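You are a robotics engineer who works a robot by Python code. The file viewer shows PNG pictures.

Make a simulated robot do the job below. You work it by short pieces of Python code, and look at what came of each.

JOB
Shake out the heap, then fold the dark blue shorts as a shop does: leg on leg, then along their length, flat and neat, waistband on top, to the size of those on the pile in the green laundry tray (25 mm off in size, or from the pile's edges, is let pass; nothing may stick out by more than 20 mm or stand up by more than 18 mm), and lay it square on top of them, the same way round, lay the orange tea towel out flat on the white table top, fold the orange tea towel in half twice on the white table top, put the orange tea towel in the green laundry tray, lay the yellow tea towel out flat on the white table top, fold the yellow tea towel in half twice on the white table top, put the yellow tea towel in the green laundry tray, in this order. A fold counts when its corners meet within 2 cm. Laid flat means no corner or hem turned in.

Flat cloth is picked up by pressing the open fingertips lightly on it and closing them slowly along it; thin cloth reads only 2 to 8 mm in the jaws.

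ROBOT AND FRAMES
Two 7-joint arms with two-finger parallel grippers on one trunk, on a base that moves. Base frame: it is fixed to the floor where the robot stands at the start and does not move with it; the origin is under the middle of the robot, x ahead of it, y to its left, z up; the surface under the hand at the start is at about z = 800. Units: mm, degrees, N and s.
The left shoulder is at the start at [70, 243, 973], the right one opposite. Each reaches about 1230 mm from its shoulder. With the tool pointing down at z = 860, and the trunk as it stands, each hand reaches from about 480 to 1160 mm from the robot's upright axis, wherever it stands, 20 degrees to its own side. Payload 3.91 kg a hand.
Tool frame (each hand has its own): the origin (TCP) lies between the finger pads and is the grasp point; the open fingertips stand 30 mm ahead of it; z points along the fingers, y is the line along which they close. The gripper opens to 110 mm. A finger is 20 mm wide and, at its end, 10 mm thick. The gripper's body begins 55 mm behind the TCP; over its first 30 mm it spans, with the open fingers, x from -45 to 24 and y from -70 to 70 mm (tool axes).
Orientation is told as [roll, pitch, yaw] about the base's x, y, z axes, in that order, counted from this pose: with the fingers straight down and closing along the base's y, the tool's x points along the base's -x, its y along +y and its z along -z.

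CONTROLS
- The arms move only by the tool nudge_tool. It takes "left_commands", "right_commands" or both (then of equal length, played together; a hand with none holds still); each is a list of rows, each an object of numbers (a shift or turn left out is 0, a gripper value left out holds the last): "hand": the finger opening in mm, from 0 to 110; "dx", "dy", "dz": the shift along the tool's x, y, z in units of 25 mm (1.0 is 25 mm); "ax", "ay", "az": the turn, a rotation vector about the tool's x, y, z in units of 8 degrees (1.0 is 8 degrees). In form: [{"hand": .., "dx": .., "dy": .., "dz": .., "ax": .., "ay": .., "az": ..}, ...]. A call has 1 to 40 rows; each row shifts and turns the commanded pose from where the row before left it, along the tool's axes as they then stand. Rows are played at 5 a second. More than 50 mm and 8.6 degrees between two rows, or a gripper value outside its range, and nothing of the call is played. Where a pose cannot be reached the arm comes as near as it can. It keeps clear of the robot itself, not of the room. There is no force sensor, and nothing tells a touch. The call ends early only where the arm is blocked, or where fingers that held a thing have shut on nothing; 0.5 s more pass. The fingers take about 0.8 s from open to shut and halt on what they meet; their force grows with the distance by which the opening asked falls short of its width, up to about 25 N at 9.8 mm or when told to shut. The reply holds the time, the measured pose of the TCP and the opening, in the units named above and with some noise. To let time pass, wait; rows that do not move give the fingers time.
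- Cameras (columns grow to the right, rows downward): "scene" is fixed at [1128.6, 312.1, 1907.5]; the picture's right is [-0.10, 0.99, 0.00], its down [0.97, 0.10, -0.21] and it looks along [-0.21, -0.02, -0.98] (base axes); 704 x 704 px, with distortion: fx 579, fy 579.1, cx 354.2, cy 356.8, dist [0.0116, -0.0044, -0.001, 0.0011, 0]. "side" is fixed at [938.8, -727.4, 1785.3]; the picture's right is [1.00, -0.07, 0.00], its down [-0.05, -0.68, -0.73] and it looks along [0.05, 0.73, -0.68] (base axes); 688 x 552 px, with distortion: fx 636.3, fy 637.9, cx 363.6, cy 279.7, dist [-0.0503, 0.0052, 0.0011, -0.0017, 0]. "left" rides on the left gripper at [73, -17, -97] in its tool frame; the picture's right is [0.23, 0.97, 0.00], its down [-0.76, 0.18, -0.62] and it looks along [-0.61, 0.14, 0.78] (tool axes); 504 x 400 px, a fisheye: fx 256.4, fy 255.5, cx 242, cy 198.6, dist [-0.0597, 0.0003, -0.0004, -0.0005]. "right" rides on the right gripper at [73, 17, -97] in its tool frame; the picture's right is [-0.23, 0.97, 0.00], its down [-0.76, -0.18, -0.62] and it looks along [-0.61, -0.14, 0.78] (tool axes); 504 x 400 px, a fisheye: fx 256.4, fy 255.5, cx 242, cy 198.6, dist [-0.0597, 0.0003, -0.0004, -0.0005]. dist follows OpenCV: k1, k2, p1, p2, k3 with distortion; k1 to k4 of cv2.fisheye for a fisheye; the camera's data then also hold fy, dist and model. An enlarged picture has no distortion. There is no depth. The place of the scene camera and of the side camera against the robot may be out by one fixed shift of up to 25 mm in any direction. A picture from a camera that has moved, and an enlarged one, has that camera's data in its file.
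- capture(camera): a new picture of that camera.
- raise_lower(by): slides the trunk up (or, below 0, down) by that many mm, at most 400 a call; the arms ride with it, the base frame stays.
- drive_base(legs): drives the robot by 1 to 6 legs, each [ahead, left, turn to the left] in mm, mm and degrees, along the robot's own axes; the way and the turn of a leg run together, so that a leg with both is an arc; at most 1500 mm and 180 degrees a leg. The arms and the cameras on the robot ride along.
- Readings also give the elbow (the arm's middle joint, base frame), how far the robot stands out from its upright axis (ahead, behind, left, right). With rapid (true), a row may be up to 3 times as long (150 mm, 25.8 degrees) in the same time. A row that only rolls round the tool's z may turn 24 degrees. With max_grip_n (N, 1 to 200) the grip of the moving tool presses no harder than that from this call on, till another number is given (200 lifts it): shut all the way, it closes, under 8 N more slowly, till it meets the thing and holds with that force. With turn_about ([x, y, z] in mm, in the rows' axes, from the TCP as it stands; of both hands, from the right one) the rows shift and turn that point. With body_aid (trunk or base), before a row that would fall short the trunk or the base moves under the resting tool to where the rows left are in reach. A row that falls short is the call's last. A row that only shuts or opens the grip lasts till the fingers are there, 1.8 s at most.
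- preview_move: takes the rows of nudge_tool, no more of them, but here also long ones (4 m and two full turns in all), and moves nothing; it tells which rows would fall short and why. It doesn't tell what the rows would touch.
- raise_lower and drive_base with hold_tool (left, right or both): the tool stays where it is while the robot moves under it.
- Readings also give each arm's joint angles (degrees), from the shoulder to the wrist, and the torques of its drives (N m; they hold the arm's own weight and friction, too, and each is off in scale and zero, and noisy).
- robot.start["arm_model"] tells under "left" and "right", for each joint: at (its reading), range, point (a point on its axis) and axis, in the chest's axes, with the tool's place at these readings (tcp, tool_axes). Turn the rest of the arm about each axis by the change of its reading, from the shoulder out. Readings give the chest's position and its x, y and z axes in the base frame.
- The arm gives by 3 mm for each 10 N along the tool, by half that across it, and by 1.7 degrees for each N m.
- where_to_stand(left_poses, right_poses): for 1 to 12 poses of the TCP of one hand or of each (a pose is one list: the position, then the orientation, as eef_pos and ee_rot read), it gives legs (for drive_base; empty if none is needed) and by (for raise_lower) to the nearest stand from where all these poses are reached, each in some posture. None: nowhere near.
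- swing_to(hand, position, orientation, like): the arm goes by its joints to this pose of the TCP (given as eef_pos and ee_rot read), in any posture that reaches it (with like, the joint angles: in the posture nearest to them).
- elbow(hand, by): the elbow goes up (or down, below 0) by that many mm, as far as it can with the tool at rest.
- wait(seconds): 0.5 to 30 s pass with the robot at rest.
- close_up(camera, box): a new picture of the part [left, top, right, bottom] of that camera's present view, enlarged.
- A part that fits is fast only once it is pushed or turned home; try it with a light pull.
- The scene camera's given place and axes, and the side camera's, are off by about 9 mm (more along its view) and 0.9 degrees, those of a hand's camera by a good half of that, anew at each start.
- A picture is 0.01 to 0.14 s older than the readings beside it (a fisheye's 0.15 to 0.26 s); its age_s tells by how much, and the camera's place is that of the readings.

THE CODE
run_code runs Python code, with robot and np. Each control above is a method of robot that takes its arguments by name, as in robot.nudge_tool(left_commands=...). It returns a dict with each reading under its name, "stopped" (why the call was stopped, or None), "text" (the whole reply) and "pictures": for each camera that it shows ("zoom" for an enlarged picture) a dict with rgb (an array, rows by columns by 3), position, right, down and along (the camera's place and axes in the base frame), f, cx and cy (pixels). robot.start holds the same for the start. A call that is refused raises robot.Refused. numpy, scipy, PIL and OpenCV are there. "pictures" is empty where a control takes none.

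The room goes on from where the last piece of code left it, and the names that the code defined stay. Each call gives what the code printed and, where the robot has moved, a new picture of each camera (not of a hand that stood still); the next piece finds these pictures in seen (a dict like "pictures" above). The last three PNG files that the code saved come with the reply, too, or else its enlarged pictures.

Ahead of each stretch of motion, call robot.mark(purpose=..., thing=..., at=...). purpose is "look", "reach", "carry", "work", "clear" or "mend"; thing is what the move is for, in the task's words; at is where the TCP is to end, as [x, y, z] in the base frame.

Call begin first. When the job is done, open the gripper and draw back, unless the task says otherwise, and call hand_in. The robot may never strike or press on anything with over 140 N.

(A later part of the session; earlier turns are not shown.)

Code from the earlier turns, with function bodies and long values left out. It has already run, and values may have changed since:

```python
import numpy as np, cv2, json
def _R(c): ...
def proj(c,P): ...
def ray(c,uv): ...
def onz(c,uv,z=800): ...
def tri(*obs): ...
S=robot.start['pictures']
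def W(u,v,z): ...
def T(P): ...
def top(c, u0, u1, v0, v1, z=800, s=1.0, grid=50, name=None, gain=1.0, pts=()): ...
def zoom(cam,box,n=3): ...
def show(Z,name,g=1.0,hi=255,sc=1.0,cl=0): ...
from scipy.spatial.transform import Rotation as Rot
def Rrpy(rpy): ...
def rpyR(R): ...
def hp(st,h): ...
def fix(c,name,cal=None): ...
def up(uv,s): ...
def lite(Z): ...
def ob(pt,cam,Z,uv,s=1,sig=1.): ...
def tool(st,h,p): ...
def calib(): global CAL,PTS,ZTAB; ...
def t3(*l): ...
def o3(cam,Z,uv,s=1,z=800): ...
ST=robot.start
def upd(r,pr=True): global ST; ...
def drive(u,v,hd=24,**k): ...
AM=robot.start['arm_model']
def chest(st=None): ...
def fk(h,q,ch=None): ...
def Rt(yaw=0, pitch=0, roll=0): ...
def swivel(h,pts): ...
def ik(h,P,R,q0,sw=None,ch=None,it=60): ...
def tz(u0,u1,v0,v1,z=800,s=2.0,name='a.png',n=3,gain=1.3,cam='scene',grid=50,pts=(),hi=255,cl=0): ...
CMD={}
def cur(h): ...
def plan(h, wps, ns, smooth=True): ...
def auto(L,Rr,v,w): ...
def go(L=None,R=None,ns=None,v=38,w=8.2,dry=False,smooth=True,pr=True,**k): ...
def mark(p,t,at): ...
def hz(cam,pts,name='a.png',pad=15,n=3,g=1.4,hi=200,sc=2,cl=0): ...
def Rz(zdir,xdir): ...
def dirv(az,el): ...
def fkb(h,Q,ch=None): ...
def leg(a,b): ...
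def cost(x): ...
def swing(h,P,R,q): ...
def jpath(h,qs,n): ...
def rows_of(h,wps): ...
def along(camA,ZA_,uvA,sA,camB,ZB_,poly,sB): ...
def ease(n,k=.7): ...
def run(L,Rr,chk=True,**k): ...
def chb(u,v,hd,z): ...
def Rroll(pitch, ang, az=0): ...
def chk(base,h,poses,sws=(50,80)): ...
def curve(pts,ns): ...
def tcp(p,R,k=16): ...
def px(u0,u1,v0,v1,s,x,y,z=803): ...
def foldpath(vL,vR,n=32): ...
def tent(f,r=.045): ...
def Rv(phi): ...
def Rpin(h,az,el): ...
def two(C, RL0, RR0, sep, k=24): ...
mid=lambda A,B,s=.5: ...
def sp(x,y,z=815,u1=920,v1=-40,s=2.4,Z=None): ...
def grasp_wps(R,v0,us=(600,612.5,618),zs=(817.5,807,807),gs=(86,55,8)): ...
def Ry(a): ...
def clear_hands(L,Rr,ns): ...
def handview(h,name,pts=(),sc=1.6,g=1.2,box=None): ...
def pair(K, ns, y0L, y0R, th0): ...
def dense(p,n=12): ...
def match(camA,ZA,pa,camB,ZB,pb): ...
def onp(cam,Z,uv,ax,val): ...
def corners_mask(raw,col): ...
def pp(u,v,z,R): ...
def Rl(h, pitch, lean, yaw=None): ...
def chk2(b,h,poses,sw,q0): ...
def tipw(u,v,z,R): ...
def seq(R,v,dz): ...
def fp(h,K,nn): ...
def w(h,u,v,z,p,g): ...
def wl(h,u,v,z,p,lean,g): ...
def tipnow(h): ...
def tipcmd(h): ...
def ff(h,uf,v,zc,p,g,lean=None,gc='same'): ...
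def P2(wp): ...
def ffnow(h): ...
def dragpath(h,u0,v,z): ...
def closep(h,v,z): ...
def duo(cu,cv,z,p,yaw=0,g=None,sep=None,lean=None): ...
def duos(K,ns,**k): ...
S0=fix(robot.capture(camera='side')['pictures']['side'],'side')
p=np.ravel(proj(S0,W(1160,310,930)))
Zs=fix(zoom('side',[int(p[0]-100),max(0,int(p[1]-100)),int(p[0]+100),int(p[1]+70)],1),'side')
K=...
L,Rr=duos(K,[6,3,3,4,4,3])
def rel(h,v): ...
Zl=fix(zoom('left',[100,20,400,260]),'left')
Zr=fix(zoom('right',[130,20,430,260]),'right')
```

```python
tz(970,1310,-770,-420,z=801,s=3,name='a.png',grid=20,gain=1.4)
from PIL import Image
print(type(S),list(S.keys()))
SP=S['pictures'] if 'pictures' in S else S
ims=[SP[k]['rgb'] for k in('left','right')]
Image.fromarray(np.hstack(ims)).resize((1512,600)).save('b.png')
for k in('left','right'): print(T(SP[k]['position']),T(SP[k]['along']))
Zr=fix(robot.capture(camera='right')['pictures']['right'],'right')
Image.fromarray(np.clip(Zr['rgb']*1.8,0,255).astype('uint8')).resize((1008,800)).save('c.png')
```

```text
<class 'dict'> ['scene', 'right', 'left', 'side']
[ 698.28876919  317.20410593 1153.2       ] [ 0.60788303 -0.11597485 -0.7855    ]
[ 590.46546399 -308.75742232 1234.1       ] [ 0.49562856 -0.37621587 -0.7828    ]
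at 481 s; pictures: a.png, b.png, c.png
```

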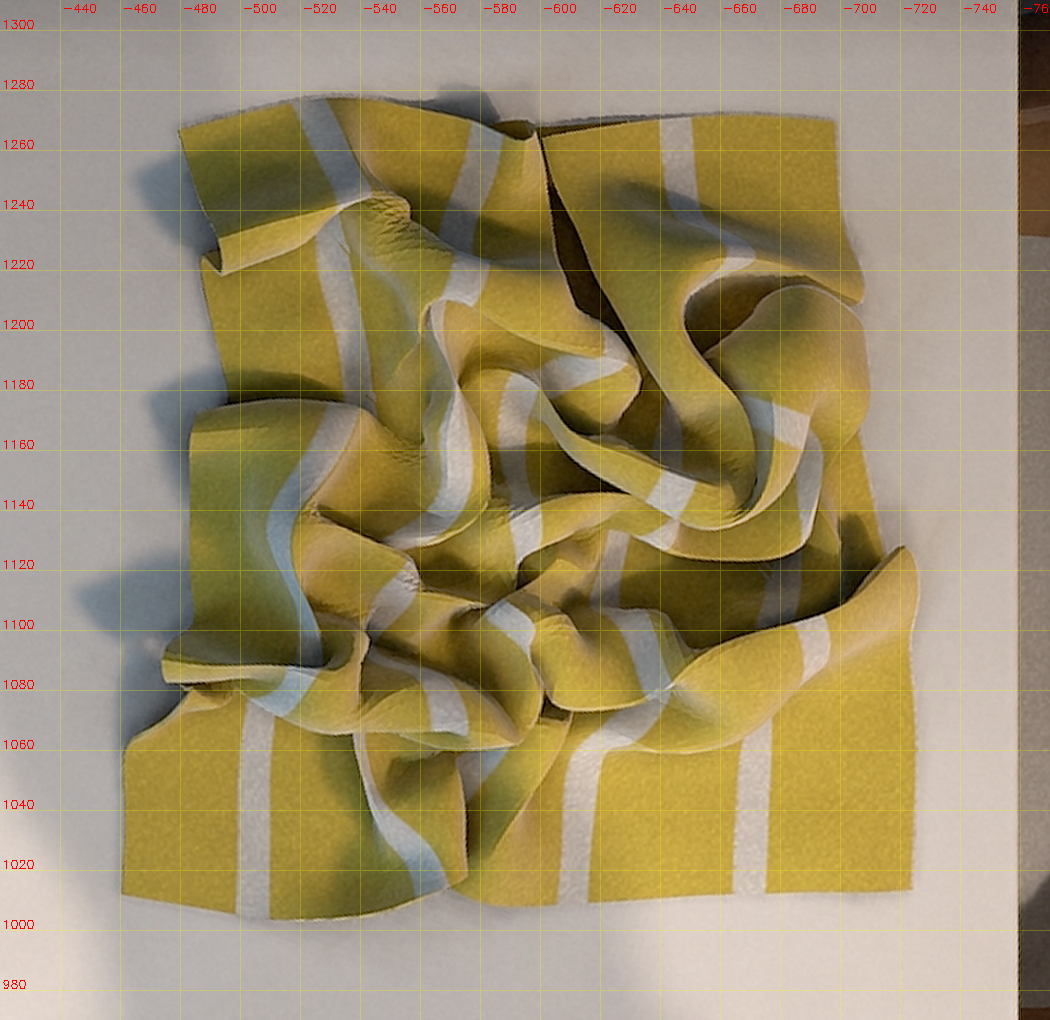

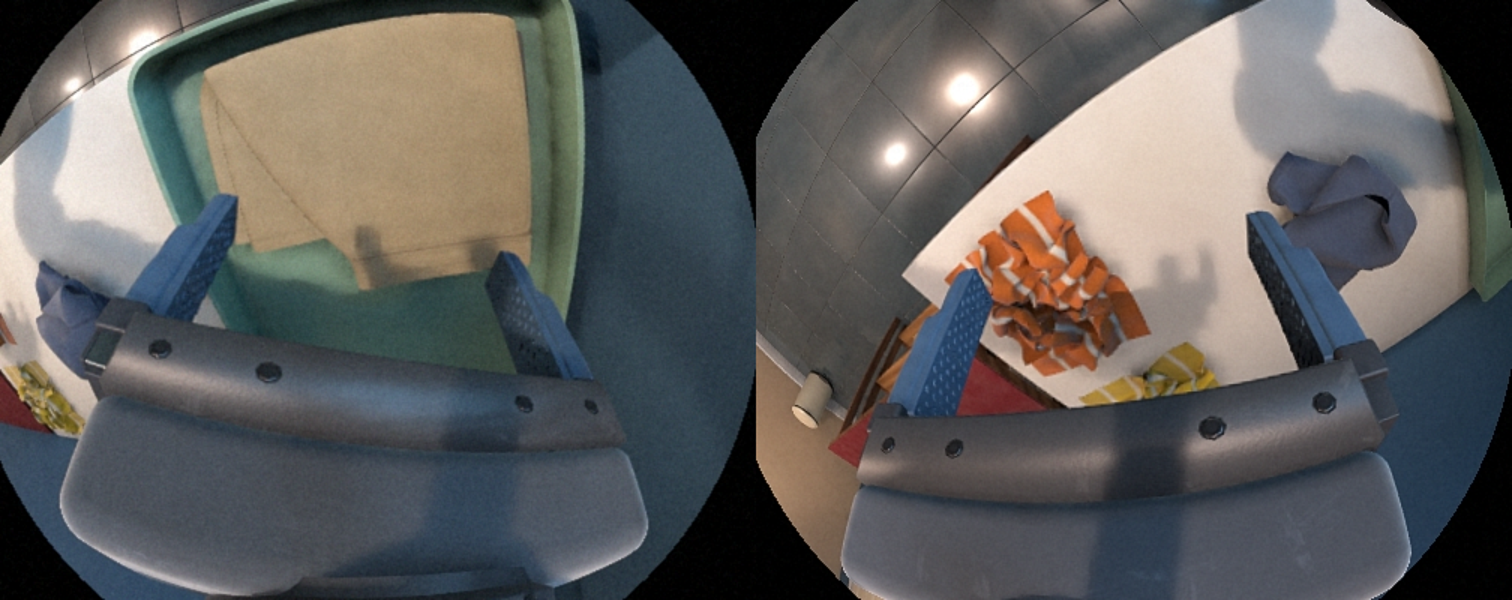

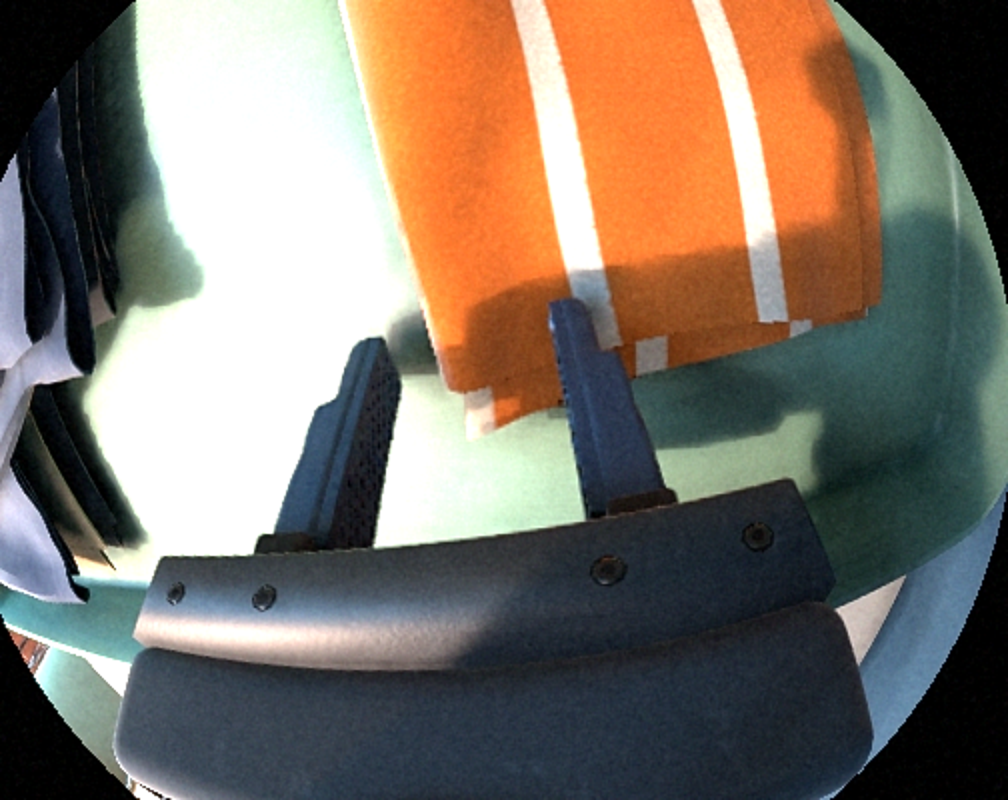

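```python
def tp(u,v,z,R): return (tipw(u,v,z,R),R)
def stand(b,vc):
    print('== base',b)
    Lp=[tp(1039,-474,800,Rt(90)),tp(1150,vc+153,1240,Rt(90,15)),tp(690,vc+153,803,Rt(90)),tp(878,vc+153,803,Rt(90)),tp(915,vc+60,1045,Rt(45)),tp(960,vc-100,1045,Rt(0)),tp(960,vc+120,808,Rt(0,0,-30)),tp(660,vc+92,803,Rl('left',0,13)),tp(620,vc+92,803,Rl('left',42,13)),tp(945,vc+92,815,Rl('left',-36,13))]
    Rp=[tp(1042,-711,800,Rt(270)),tp(1150,vc-153,1240,Rt(270,15)),tp(690,vc-153,803,Rt(270)),tp(878,vc-153,803,Rt(270)),tp(700,vc-150,1045,Rt(225)),tp(653,vc-100,1045,Rt(180)),tp(653,vc+120,808,Rt(180,0,-30)),tp(660,vc-92,803,Rl('right',0,13)),tp(620,vc-92,803,Rl('right',42,13)),tp(945,vc-92,815,Rl('right',-36,13))]
    for h,ps,q in(('left',Lp,[75,38,-90,62,-80,94,-64]),('right',Rp,[83,6,-99,51,-66,81,-47])):
        q=np.array(q,float)
        for p,R in ps:
            q,e,pts=ik(h,W(*p),R,q,78,chb(*b)); print('  ',h,q.round().astype(int).tolist(),'e%.2f'%e,T(pts[3]).round().astype(int).tolist())
print({h:AM[h]['range'] for h in AM})
stand((20,-450,0,1251),-330)
stand((10,-470,0,1220),-400)
```

```text
{'left': [[-66.0, 170.0], [-23.0, 147.0], [-147.0, 147.0], [2.0, 144.0], [-164.0, 164.0], [-115.0, 115.0], [-172.0, 172.0]], 'right': [[-66.0, 170.0], [-23.0, 147.0], [-147.0, 147.0], [2.0, 144.0], [-164.0, 164.0], [-115.0, 115.0], [-172.0, 172.0]]}
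== base (20, -450, 0, 1251)
   left [80, 1, -105, 36, -83, 74, -55] e0.00 [623, -231, 1156]
   left [104, 16, -103, 30, -79, 83, -76] e0.00 [605, -93, 1377]
   left [84, 54, -109, 112, -103, 70, -29] e0.00 [432, 211, 1205]
   left [83, 41, -105, 84, -93, 70, -46] e0.00 [516, 124, 1195]
   left [100, 34, -104, 83, -81, 82, -88] e0.00 [551, 69, 1325]
   left [97, 18, -102, 69, -80, 84, -130] e0.00 [612, -74, 1314]
   left [80, 38, -103, 66, -59, 58, -165] e0.00 [532, 96, 1169]
   left [83, 55, -110, 116, -98, 58, -29] e0.00 [427, 214, 1202]
   left [73, 62, -113, 133, -164, 54, 7] e0.12 [355, 256, 1157]
   left [78, 17, -102, 34, -60, 102, -70] e0.00 [605, -83, 1138]
   right [81, 24, -103, 48, -85, 72, -65] e0.00 [593, -876, 1167]
   right [101, -8, -100, 7, -81, 86, -75] e1.56 [610, -580, 1356]
   right [-66, -23, -147, 2, -134, 60, -172] e5.95 [-368, -462, 1077]
   right [-66, -23, -147, 2, -126, 105, -172] e6.13 [-368, -462, 1077]
   right [-66, -23, -147, 2, -111, 113, -172] e5.49 [-368, -462, 1077]
   right [-66, -23, -147, 2, -131, 87, -172] e5.28 [-368, -462, 1077]
   right [-66, -23, -147, 2, -116, 47, -172] e5.54 [-368, -462, 1077]
   right [-66, -23, -147, 2, -116, 113, -172] e5.53 [-368, -462, 1077]
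   right [-66, -23, -147, 2, -41, 115, -172] e5.45 [-368, -462, 1077]
   right [-66, -23, -147, 2, -115, 40, -172] e7.09 [-368, -462, 1077]
== base (10, -470, 0, 1220)
   left [82, 3, -105, 37, -82, 75, -56] e0.00 [616, -235, 1143]
   left [104, 7, -102, 18, -79, 86, -80] e0.00 [606, -194, 1350]
   left [87, 50, -110, 112, -100, 71, -25] e0.00 [456, 162, 1193]
   left [86, 38, -106, 84, -91, 72, -43] e0.00 [528, 75, 1181]
   left [101, 30, -103, 80, -79, 84, -86] e0.00 [560, 10, 1308]
   left [98, 13, -101, 64, -78, 86, -130] e0.00 [611, -143, 1295]
   left [82, 35, -104, 67, -59, 58, -161] e0.00 [540, 52, 1155]
   left [87, 50, -110, 116, -96, 59, -24] e0.00 [454, 164, 1190]
   left [79, 56, -116, 134, -164, 60, 11] e0.05 [404, 201, 1147]
   left [80, 14, -103, 33, -58, 103, -67] e0.00 [605, -134, 1123]
   right [83, 22, -103, 47, -84, 74, -65] e0.00 [590, -882, 1152]
   right [170, -16, -78, 2, -18, 101, -172] e5.35 [156, -528, 1726]
   right [-66, -23, -147, 2, -24, 102, -172] e6.00 [-378, -482, 1046]
   right [-66, -23, -147, 2, -62, 39, -172] e6.80 [-378, -482, 1046]
   right [-66, -23, -147, 2, -107, 42, -172] e6.19 [-378, -482, 1046]
   right [-66, -23, -147, 2, -59, 51, -172] e6.17 [-378, -482, 1046]
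   right [-66, -23, -147, 2, -57, 98, -172] e5.66 [-378, -482, 1046]
   right [-66, -23, -147, 2, -27, 49, -172] e5.87 [-378, -482, 1046]
   right [-66, -23, -147, 2, -139, 68, -172] e5.58 [-378, -482, 1046]
   right [-66, -23, -147, 2, -54, 115, -172] e6.61 [-378, -482, 1046]
at 481 s; pictures: none, as the robot has not moved
```

```python
def stand(b,vc,sw=78):
    print('== base',b)
    Lp=[tp(1039,-474,800,Rt(90)),tp(1155,vc+153,1240,Rt(90,25)),tp(690,vc+153,803,Rt(90)),tp(873,vc+153,803,Rt(90)),tp(960,vc-100,1045,Rt(0)),tp(960,vc+120,808,Rt(0,0,-30)),tp(660,vc+92,803,Rl('left',0,13)),tp(620,vc+92,803,Rl('left',42,13)),tp(945,vc+92,815,Rl('left',-36,13))]
    Rp=[tp(1042,-711,800,Rt(270)),tp(1155,vc-153,1240,Rt(270,25)),tp(690,vc-153,803,Rt(270)),tp(873,vc-153,803,Rt(270)),tp(653,vc-100,1045,Rt(180)),tp(653,vc+120,808,Rt(180,0,-30)),tp(660,vc-92,803,Rl('right',0,13)),tp(620,vc-92,803,Rl('right',42,13)),tp(945,vc-92,815,Rl('right',-36,13))]
    for h,ps,q0 in(('left',Lp,[80,38,-100,72,-85,74,-64]),('right',Rp,[83,20,-99,71,-86,71,-47])):
        for p,R in ps:
            q,e,pts=ik(h,W(*p),R,np.array(q0,float),sw,chb(*b)); print('  ',h,q.round().astype(int).tolist(),'e%.2f'%e,T(pts[3]).round().astype(int).tolist())
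stand((30,-450,0,1251),-380)
stand((30,-450,0,1251),-380,100)
```

```text
== base (30, -450, 0, 1251)
   left [81, 3, -105, 40, -84, 73, -53] e0.00 [634, -215, 1160]
   left [105, 21, -103, 48, -86, 72, -63] e0.00 [599, -44, 1386]
   left [84, 50, -110, 114, -103, 70, -23] e0.00 [472, 185, 1206]
   left [83, 39, -106, 87, -94, 70, -41] e0.00 [540, 105, 1196]
   left [97, 14, -102, 68, -80, 84, -127] e0.00 [629, -107, 1313]
   left [80, 36, -104, 69, -60, 56, -160] e0.00 [551, 82, 1171]
   left [84, 50, -111, 117, -100, 57, -22] e0.00 [470, 186, 1202]
   left [76, 55, -117, 134, -164, 60, 13] e0.15 [420, 220, 1156]
   left [78, 16, -103, 39, -58, 100, -65] e0.00 [618, -91, 1142]
   right [81, 25, -103, 51, -86, 72, -64] e0.00 [598, -889, 1169]
   right [104, 11, -100, 44, -88, 74, -57] e0.00 [621, -764, 1383]
   right [85, 36, -111, 111, -102, 70, -12] e0.00 [557, -980, 1205]
   right [84, 28, -107, 84, -93, 70, -32] e0.00 [593, -911, 1195]
   right [102, 34, -103, 119, -83, 80, 83] e0.00 [559, -965, 1348]
   right [83, -4, -111, 85, -94, 99, 92] e0.00 [632, -616, 1181]
   right [85, 35, -112, 114, -102, 56, -9] e0.00 [559, -976, 1202]
   right [80, 35, -121, 130, -164, 71, 25] e0.07 [553, -975, 1160]
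   right [78, 5, -104, 32, -55, 99, -61] e0.00 [629, -705, 1136]
== base (30, -450, 0, 1251)
   left [73, 4, -84, 40, -104, 81, -53] e0.00 [622, -209, 1107]
   left [96, 22, -79, 48, -105, 82, -64] e0.00 [612, -43, 1320]
   left [56, 51, -75, 114, -113, 88, -30] e0.00 [415, 190, 1058]
   left [65, 39, -78, 87, -109, 85, -44] e0.00 [504, 108, 1075]
   left [85, 15, -80, 68, -98, 96, -127] e0.00 [631, -106, 1214]
   left [66, 36, -76, 69, -80, 68, -155] e0.00 [523, 82, 1075]
   left [55, 51, -76, 117, -109, 76, -27] e0.00 [408, 192, 1053]
   left [40, 58, -77, 134, -164, 64, -10] e0.07 [313, 232, 1016]
   left [71, 16, -80, 39, -78, 107, -62] e0.00 [604, -89, 1092]
   right [71, 25, -79, 51, -105, 82, -65] e0.00 [581, -890, 1099]
   right [96, 11, -78, 44, -108, 83, -58] e0.00 [633, -763, 1323]
   right [64, 38, -84, 111, -113, 87, -18] e0.00 [505, -997, 1060]
   right [68, 29, -82, 84, -108, 85, -35] e0.00 [560, -920, 1077]
   right [80, 34, -78, 119, -93, 99, 84] e0.00 [563, -966, 1185]
   right [69, -1, -95, 85, -111, 114, 88] e0.00 [606, -644, 1064]
   right [63, 38, -86, 114, -111, 75, -15] e0.00 [504, -996, 1055]
   right [57, 41, -96, 130, -164, 76, 4] e0.10 [464, -1019, 1018]
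   right [72, 6, -83, 32, -76, 104, -58] e0.00 [619, -708, 1097]
at 481 s; pictures: none, as the robot has not moved
```

```python
def baserel(a,l):
    x,y,hd=ST['robot x, y, heading']; b=T([x,y,0])[:2]; t=np.radians(hd-24)
    return b+np.array([a*np.cos(t)-l*np.sin(t),a*np.sin(t)+l*np.cos(t)])
hd=ST['robot x, y, heading'][2]-24
pl=baserel(900,-24); pr_=baserel(900,-261); print(pl,pr_)
L=[ff('left',1092,408,850,2,48),wl('left',1080,340,895,0,10,46),(np.r_[pl,935],Rt(90+hd),45)]
Rr=[ff('right',1092,222,850,2,48),wl('right',1095,140,895,0,10,46),(np.r_[pr_,935],Rt(270+hd),45)]
print(clear_hands(L,Rr,[3,3,9]))
mark('clear','orange tea towel',(1160,-55,935))
go(L,Rr,ns=[3,3,9],dry=True)
r=go(L,Rr,ns=[3,3,9])
tz(1020,1260,160,480,z=811,s=3,name='b.png',grid=20,gain=1.8)
```

```text
[1114.41052695   53.35704754] [1209.67215001 -163.65498708]
[37 37 37 35 36 37 35 33 31 30 28 26 25 24 23]
rows [3, 3, 9] max step 40.2
every row is in reach
left [1112.    51.8  935.6] rpy(table) [-1.000e-01 -3.000e-01  1.136e+02] gap 45.1 q [  72   17  -73   77 -110   96  -34] elb [ 660.  283. 1095.]
right [1208.3 -165.3  935.7] rpy(table) [  0.1  -0.  -66.3] gap 44.8 q [  94   41 -108   85  -86   74  -46] elb [ 975. -599. 1268.]
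base [ 281. -286.] 47.7 chest z 1251.9 t 484.5
at 484 s; pictures: scene, right, left, side, b.png
```

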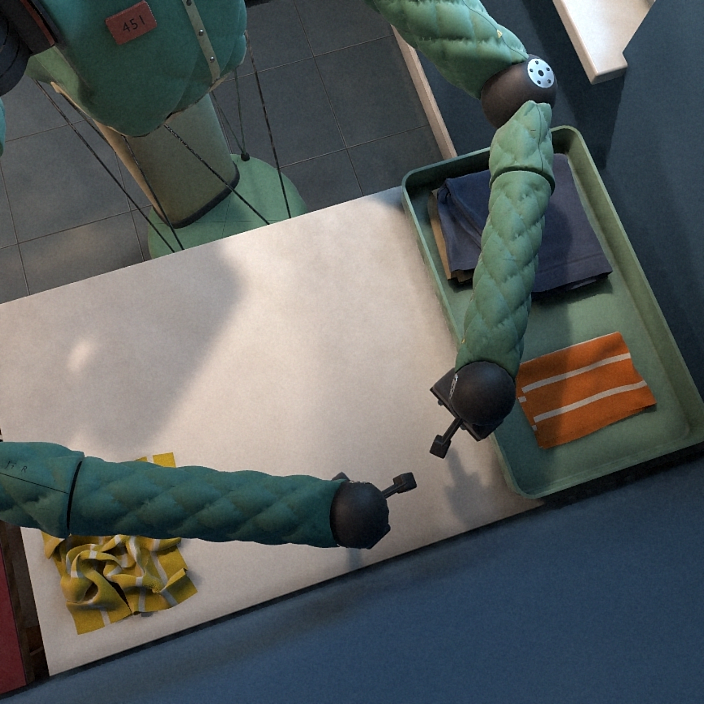

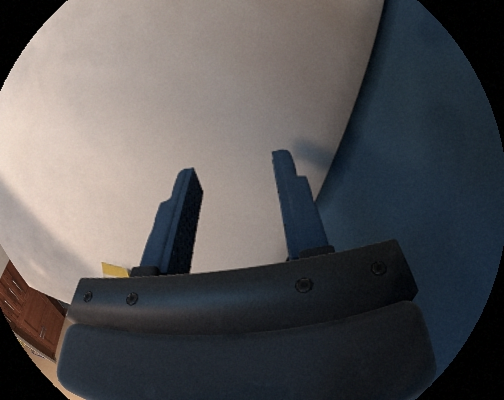

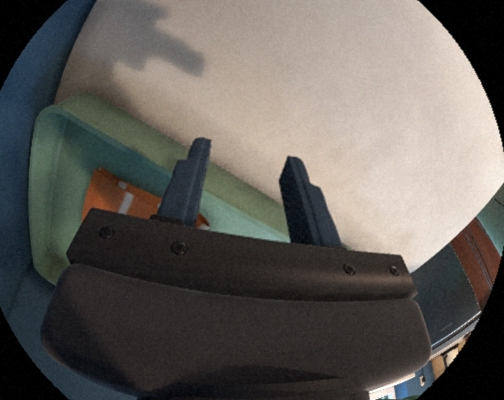

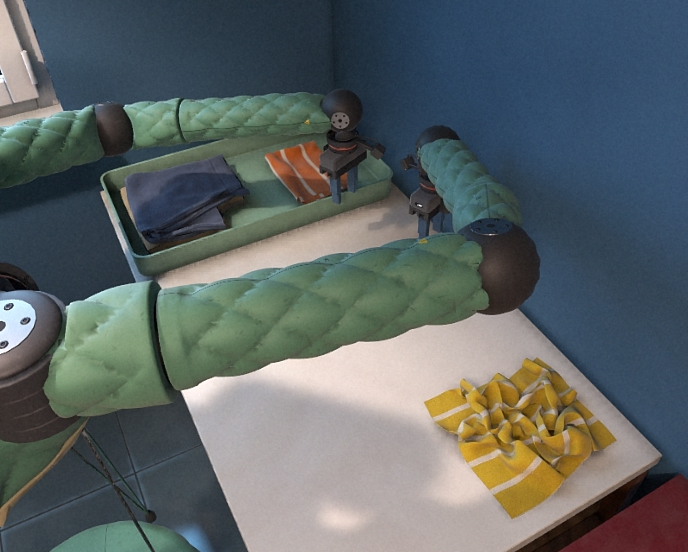

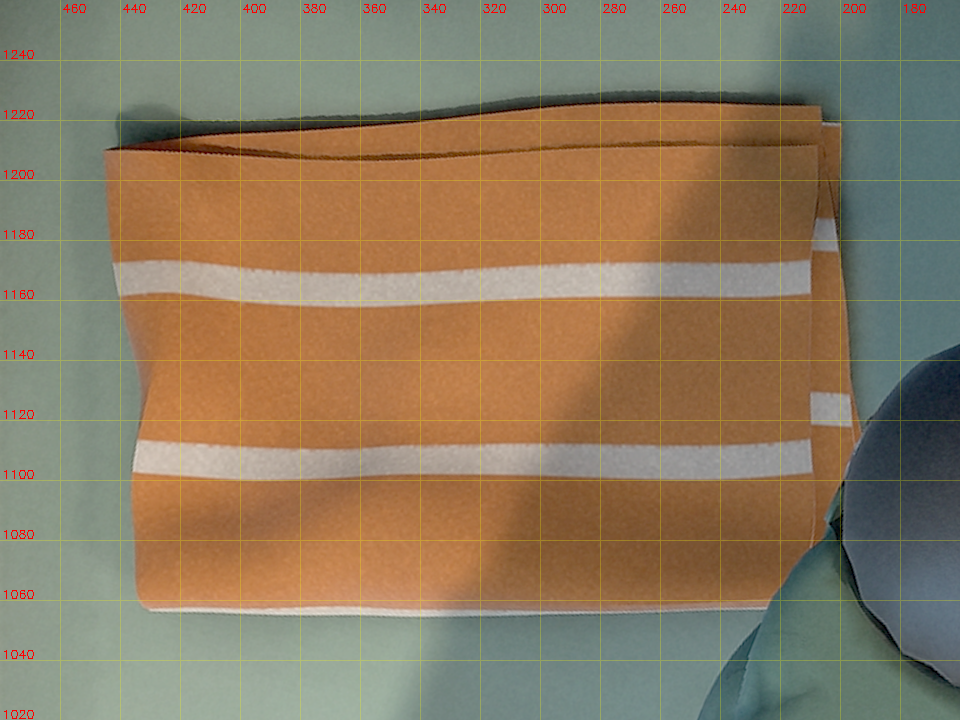

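```python
mark('reach','yellow tea towel',(1040,-592,830))
r=drive(30,-450,24); CMD.clear()
S0=fix(robot.capture(camera='side')['pictures']['side'],'side')
p=np.ravel(proj(S0,W(1190,215,815)))
Zs=fix(zoom('side',[int(p[0]-35),int(p[1]-28),int(p[0]+35),int(p[1]+22)]),'side'); show(Zs,'a.png',1.5,255,1.3)
Zl=fix(robot.capture(camera='left')['pictures']['left'],'left')
top(Zl,980,1120,-560,-420,z=801,s=5,grid=10,name='b.png')
Zr=fix(robot.capture(camera='right')['pictures']['right'],'right')
top(Zr,980,1120,-770,-630,z=801,s=5,grid=10,name='c.png')
```

```text
left [ 931.4 -474.4  935.5] rpy(table) [-0.1 -0.3 89.9] gap 45.1 q [  72   17  -73   77 -110   96  -34] elb [ 610.  -80. 1095.]
right [ 933.  -712.2  935.6] rpy(table) [  0.1   0.1 -90. ] gap 44.8 q [  94   41 -108   85  -86   74  -46] elb [  545. -1014.  1268.]
base [  33. -446.] 24.4 chest z 1251.8 t 487.1
at 487 s; pictures: scene, right, left, side, a.png, b.png, c.png
```

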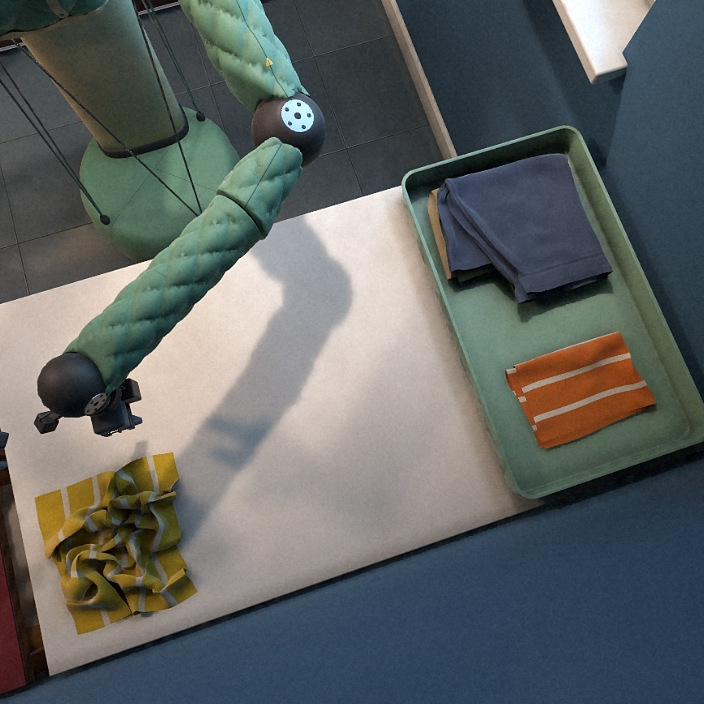

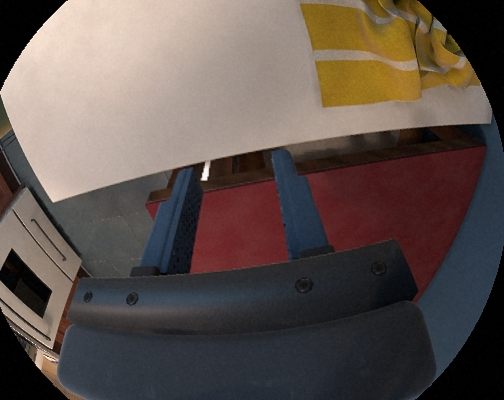

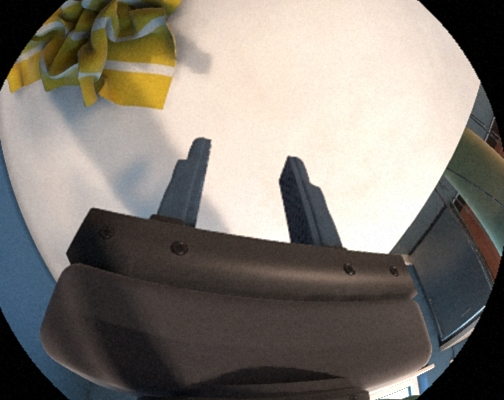

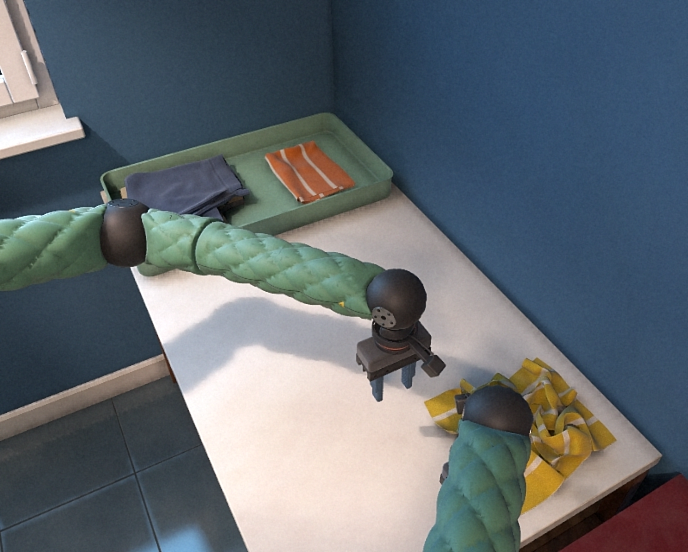

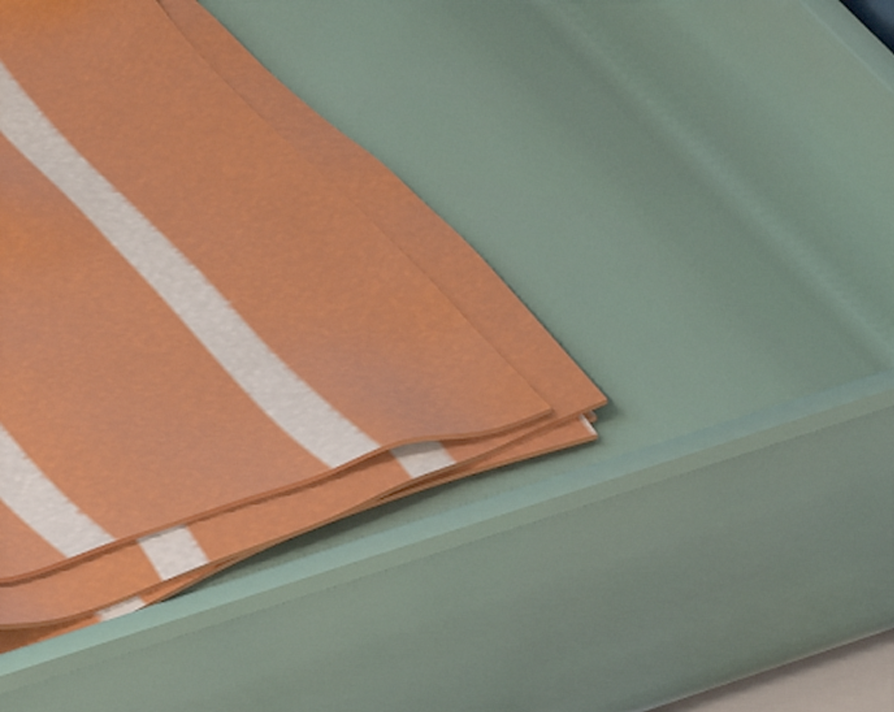

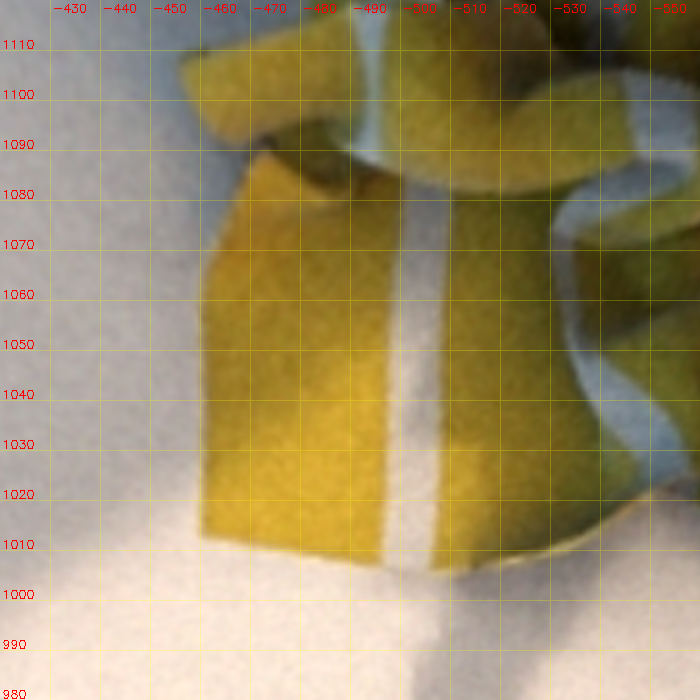

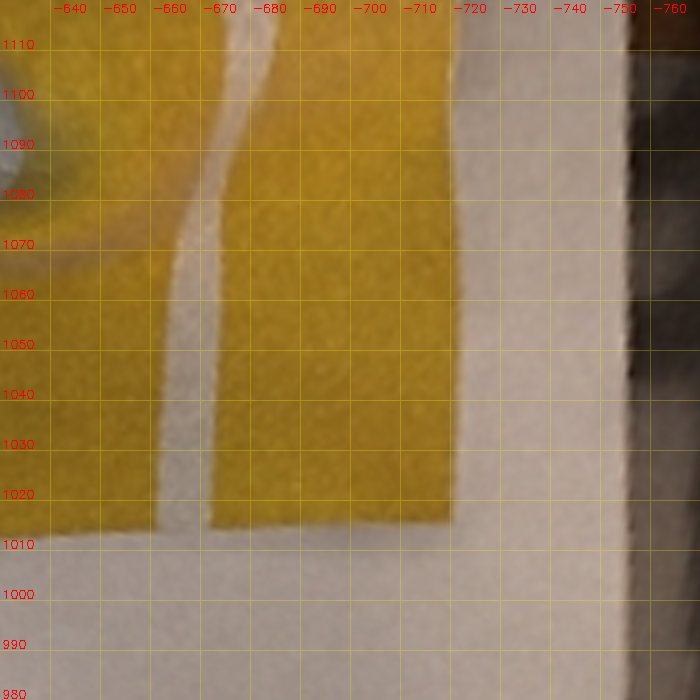

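```python
PL=np.array([1039.5,-474]); PR=np.array([1044,-708.5])
L=[(np.r_[PL+[-12,0],885],Rt(90),45),(np.r_[PL,845],Rt(90),45),(np.r_[PL,827.8],Rt(90),45)]
Rr=[(np.r_[PR+[-12,0],885],Rt(270),45),(np.r_[PR,845],Rt(270),45),(np.r_[PR,828.8],Rt(270),45)]
print(clear_hands(L,Rr,[4,3,3]))
t0={h:np.array(ST[h+'_joint torques']) for h in('left','right')}
r=go(L,Rr,ns=[4,3,3])
Zl=fix(zoom('left',[140,60,360,240]),'left'); show(Zl,'a.png',1.4,255,1.6)
Zr=fix(zoom('right',[140,60,360,240]),'right'); show(Zr,'c.png',1.4,255,1.6)
```

```text
[22 21 21 21 21 21 21 21 21 21]
left [1038.8 -473.5  829.2] rpy(table) [ 0.  -0.2 89.9] gap 45.1 q [  71    6  -76   47 -112   85  -50] elb [ 622. -183. 1085.]
right [1044.1 -708.1  831.7] rpy(table) [  0.1   0.1 -90. ] gap 44.8 q [  84   28 -106   58  -85   71  -60] elb [ 602. -910. 1191.]
base [  33. -446.] 24.4 chest z 1252.0 t 489.6
at 490 s; pictures: scene, right, left, side, a.png, c.png
```

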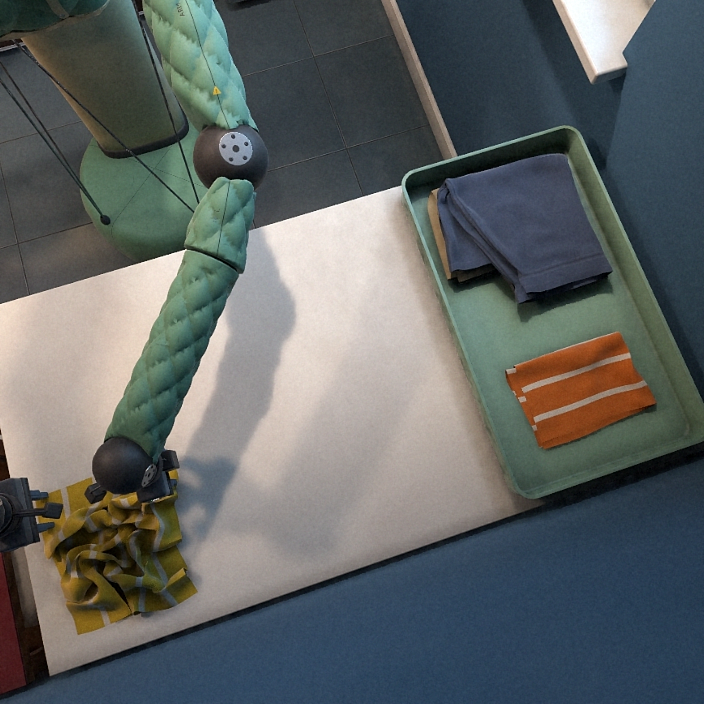

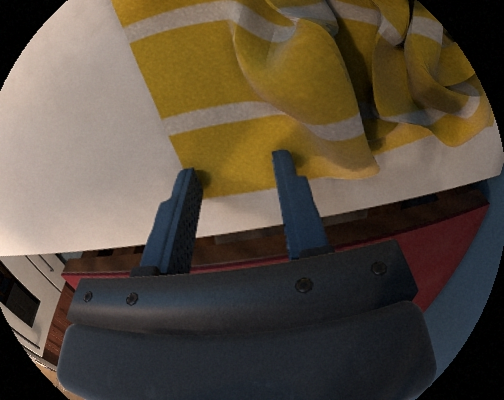

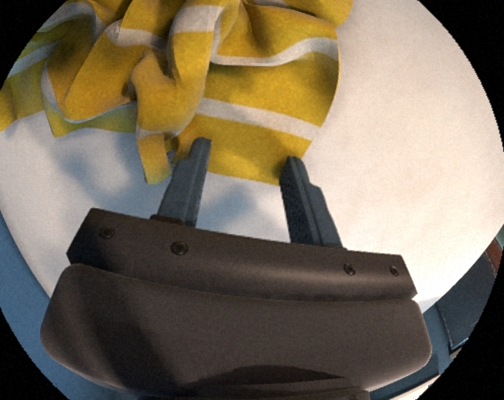

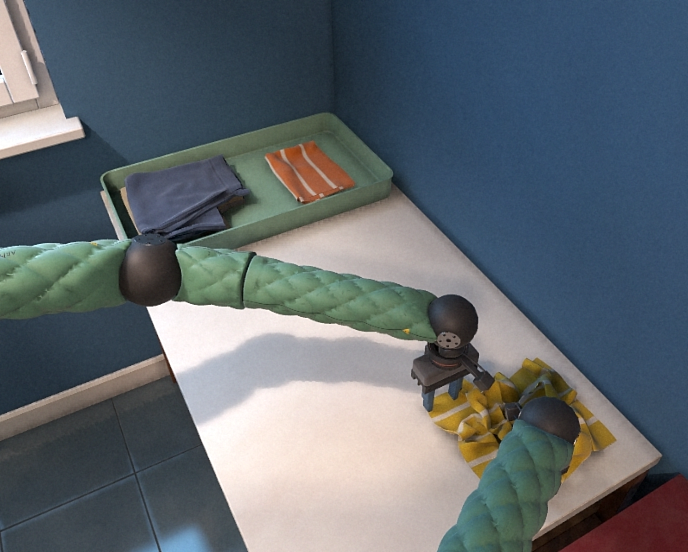

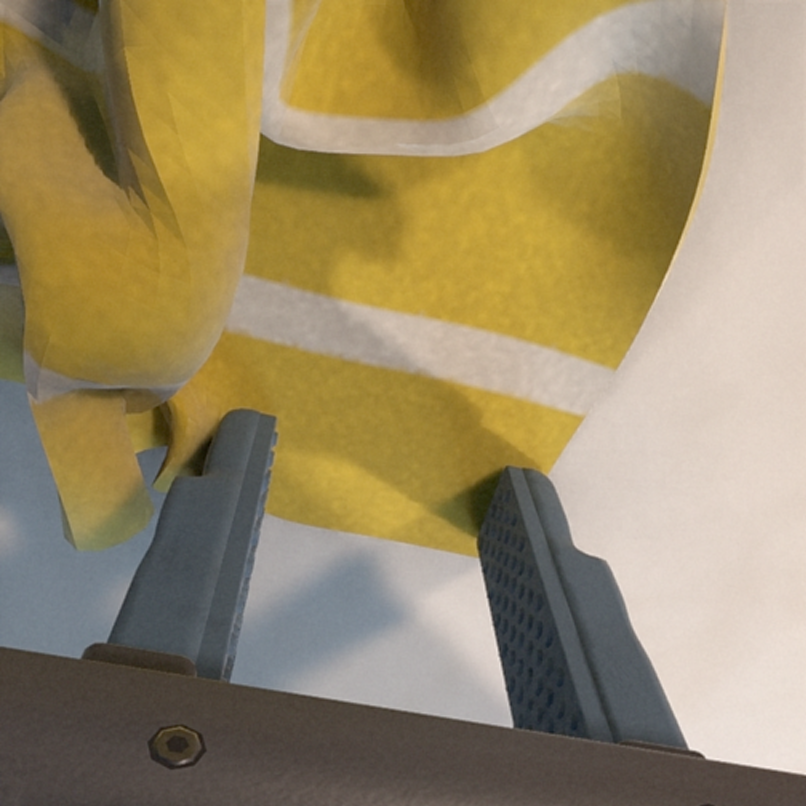

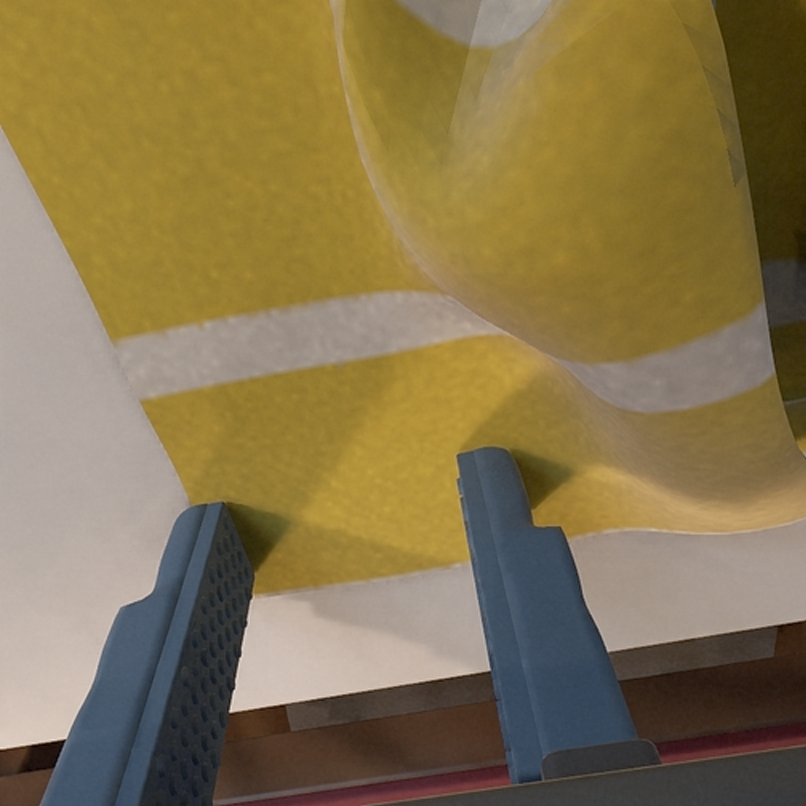

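```python
gs=[45,39,33,27,21,15,9,4,0]
r=run([(np.r_[PL,826.8],Rt(90),g) for g in gs],[(np.r_[PR,828.8],Rt(270),g) for g in gs])
Zl=fix(zoom('left',[140,60,360,240]),'left'); show(Zl,'a.png',1.4,255,1.6)
Zr=fix(zoom('right',[140,60,360,240]),'right'); show(Zr,'c.png',1.4,255,1.6)
```

```text
left max row 1.0 0.0
right max row 0.0 0.0
left [1039.8 -473.9  829. ] rpy(table) [ 0.1 -0.2 90.1] gap 2.6 q [  71    6  -76   47 -112   85  -50] elb [ 622. -185. 1086.]
right [1044.2 -707.7  831.8] rpy(table) [  0.1   0.2 -89.9] gap 4.8 q [  84   28 -106   58  -85   71  -60] elb [ 602. -910. 1190.]
base [  33. -446.] 24.4 chest z 1251.9 t 506.7
at 507 s; pictures: scene, right, left, side, a.png, c.png
```

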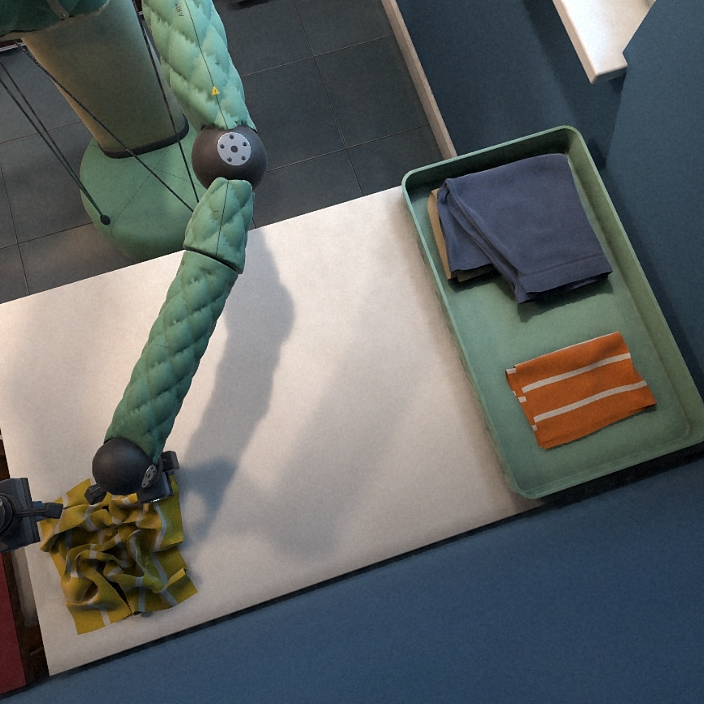

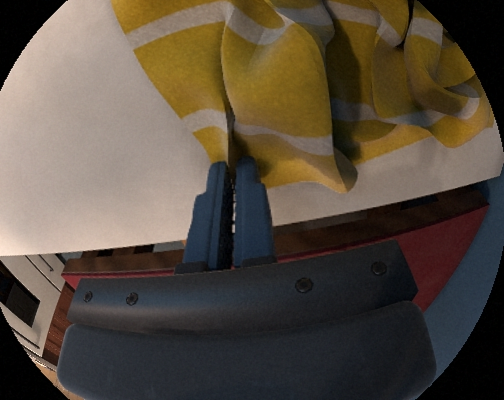

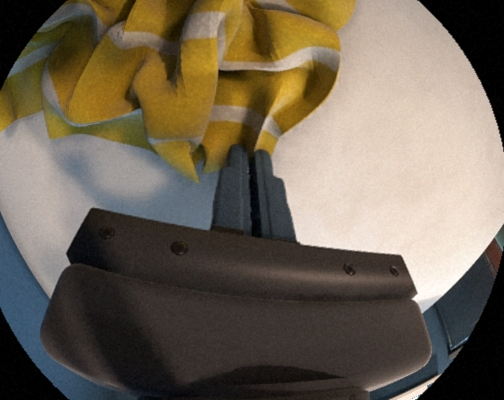

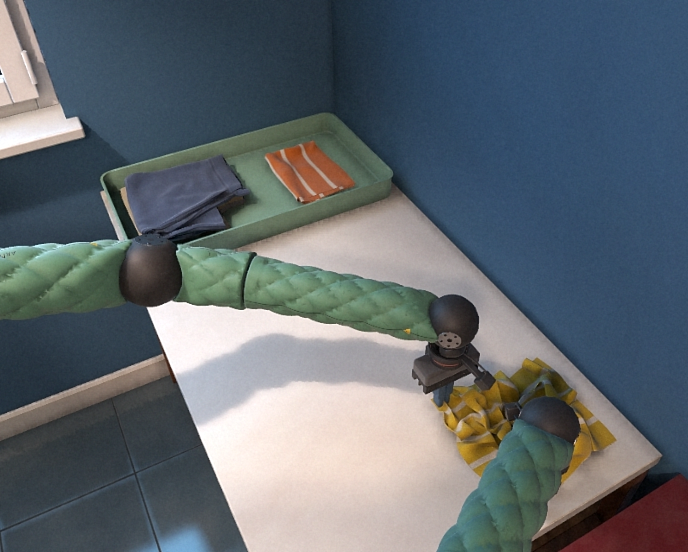

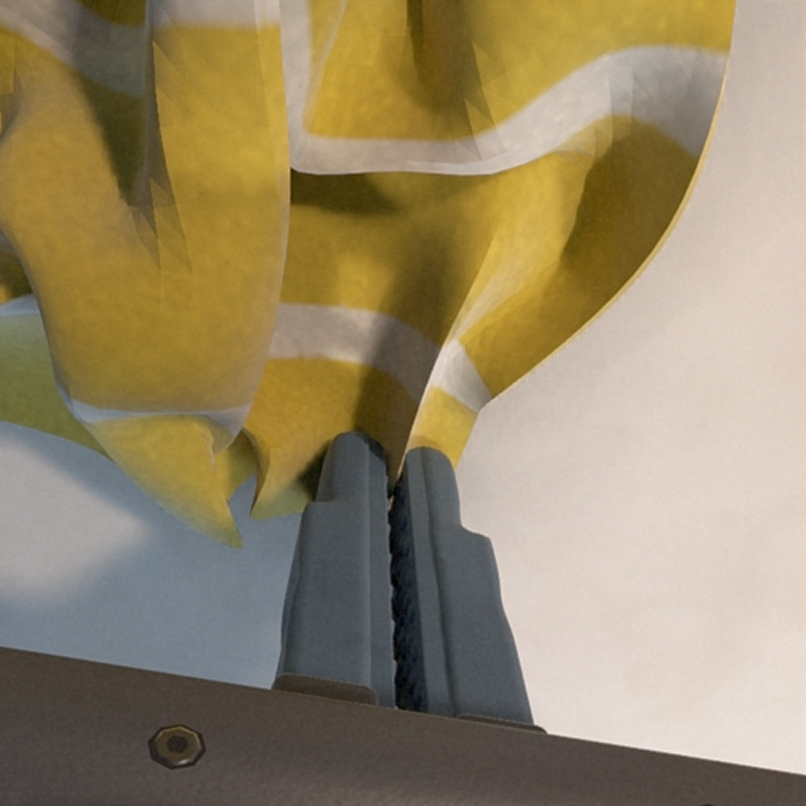

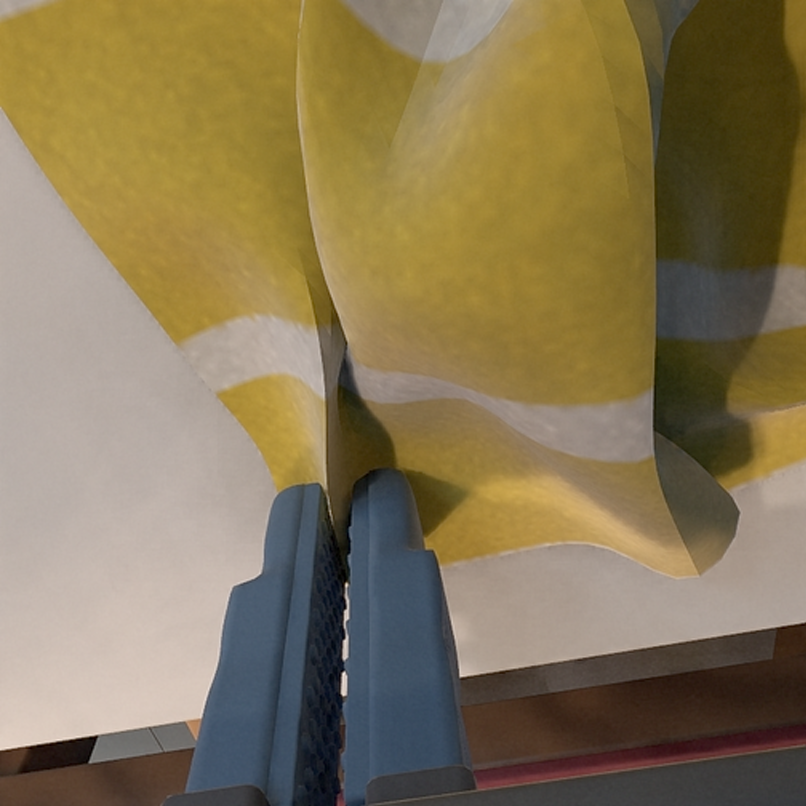

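```python
def duo2(cu,cv,z,p,sep,yaw=0,g=None,dz=(0,0),roll=0):
    Q=Rot.from_euler('z',yaw,degrees=True).as_matrix(); out=[]
    for (h,s,y),d in zip((('left',1,90),('right',-1,270)),dz):
        R=Rt(0,0,roll)@Rt(0).T@Q@Rt(y,p); c=np.array([cu,cv,z+d])+Q@np.array([0,s*sep/2,0])
        out.append((tipw(*c,R),R,g))
    return out
def duos2(K,ns,**k):
    D=[duo2(*row,**k) for row in curve(K,ns)]; return [d[0] for d in D],[d[1] for d in D]
K=[(1041.7,-591,798,0,234.5),(1041,-590,818,0,236),(1045,-560,930,4,262),(1090,-470,1110,13,286),(1150,-385,1255,22,292)]
L,Rr=duos2(K,[2,4,6,7],dz=(-0.8,0.8))
mark('work','yellow tea towel',(1140,-385,1283))
r=run(L,Rr)
Zs=fix(zoom('side',[250,60,620,420],1),'side'); show(Zs,'a.png',1.2,255,1.3)
```

```text
left max row 37.4 1.6
right max row 35.4 1.6
left [1138.5 -236.  1282.3] rpy(table) [-21.8   0.1  89.8] gap 2.6 q [  94   21  -69   52 -112   90  -63] elb [ 620.  -40. 1305.]
right [1138.4 -528.2 1283.8] rpy(table) [ 21.9  -0.3 -89.9] gap 2.6 q [ 107   14 -100   49  -87   78  -55] elb [ 622. -783. 1403.]
base [  33. -446.] 24.4 chest z 1251.3 t 511.0
at 511 s; pictures: scene, right, left, side, a.png
```

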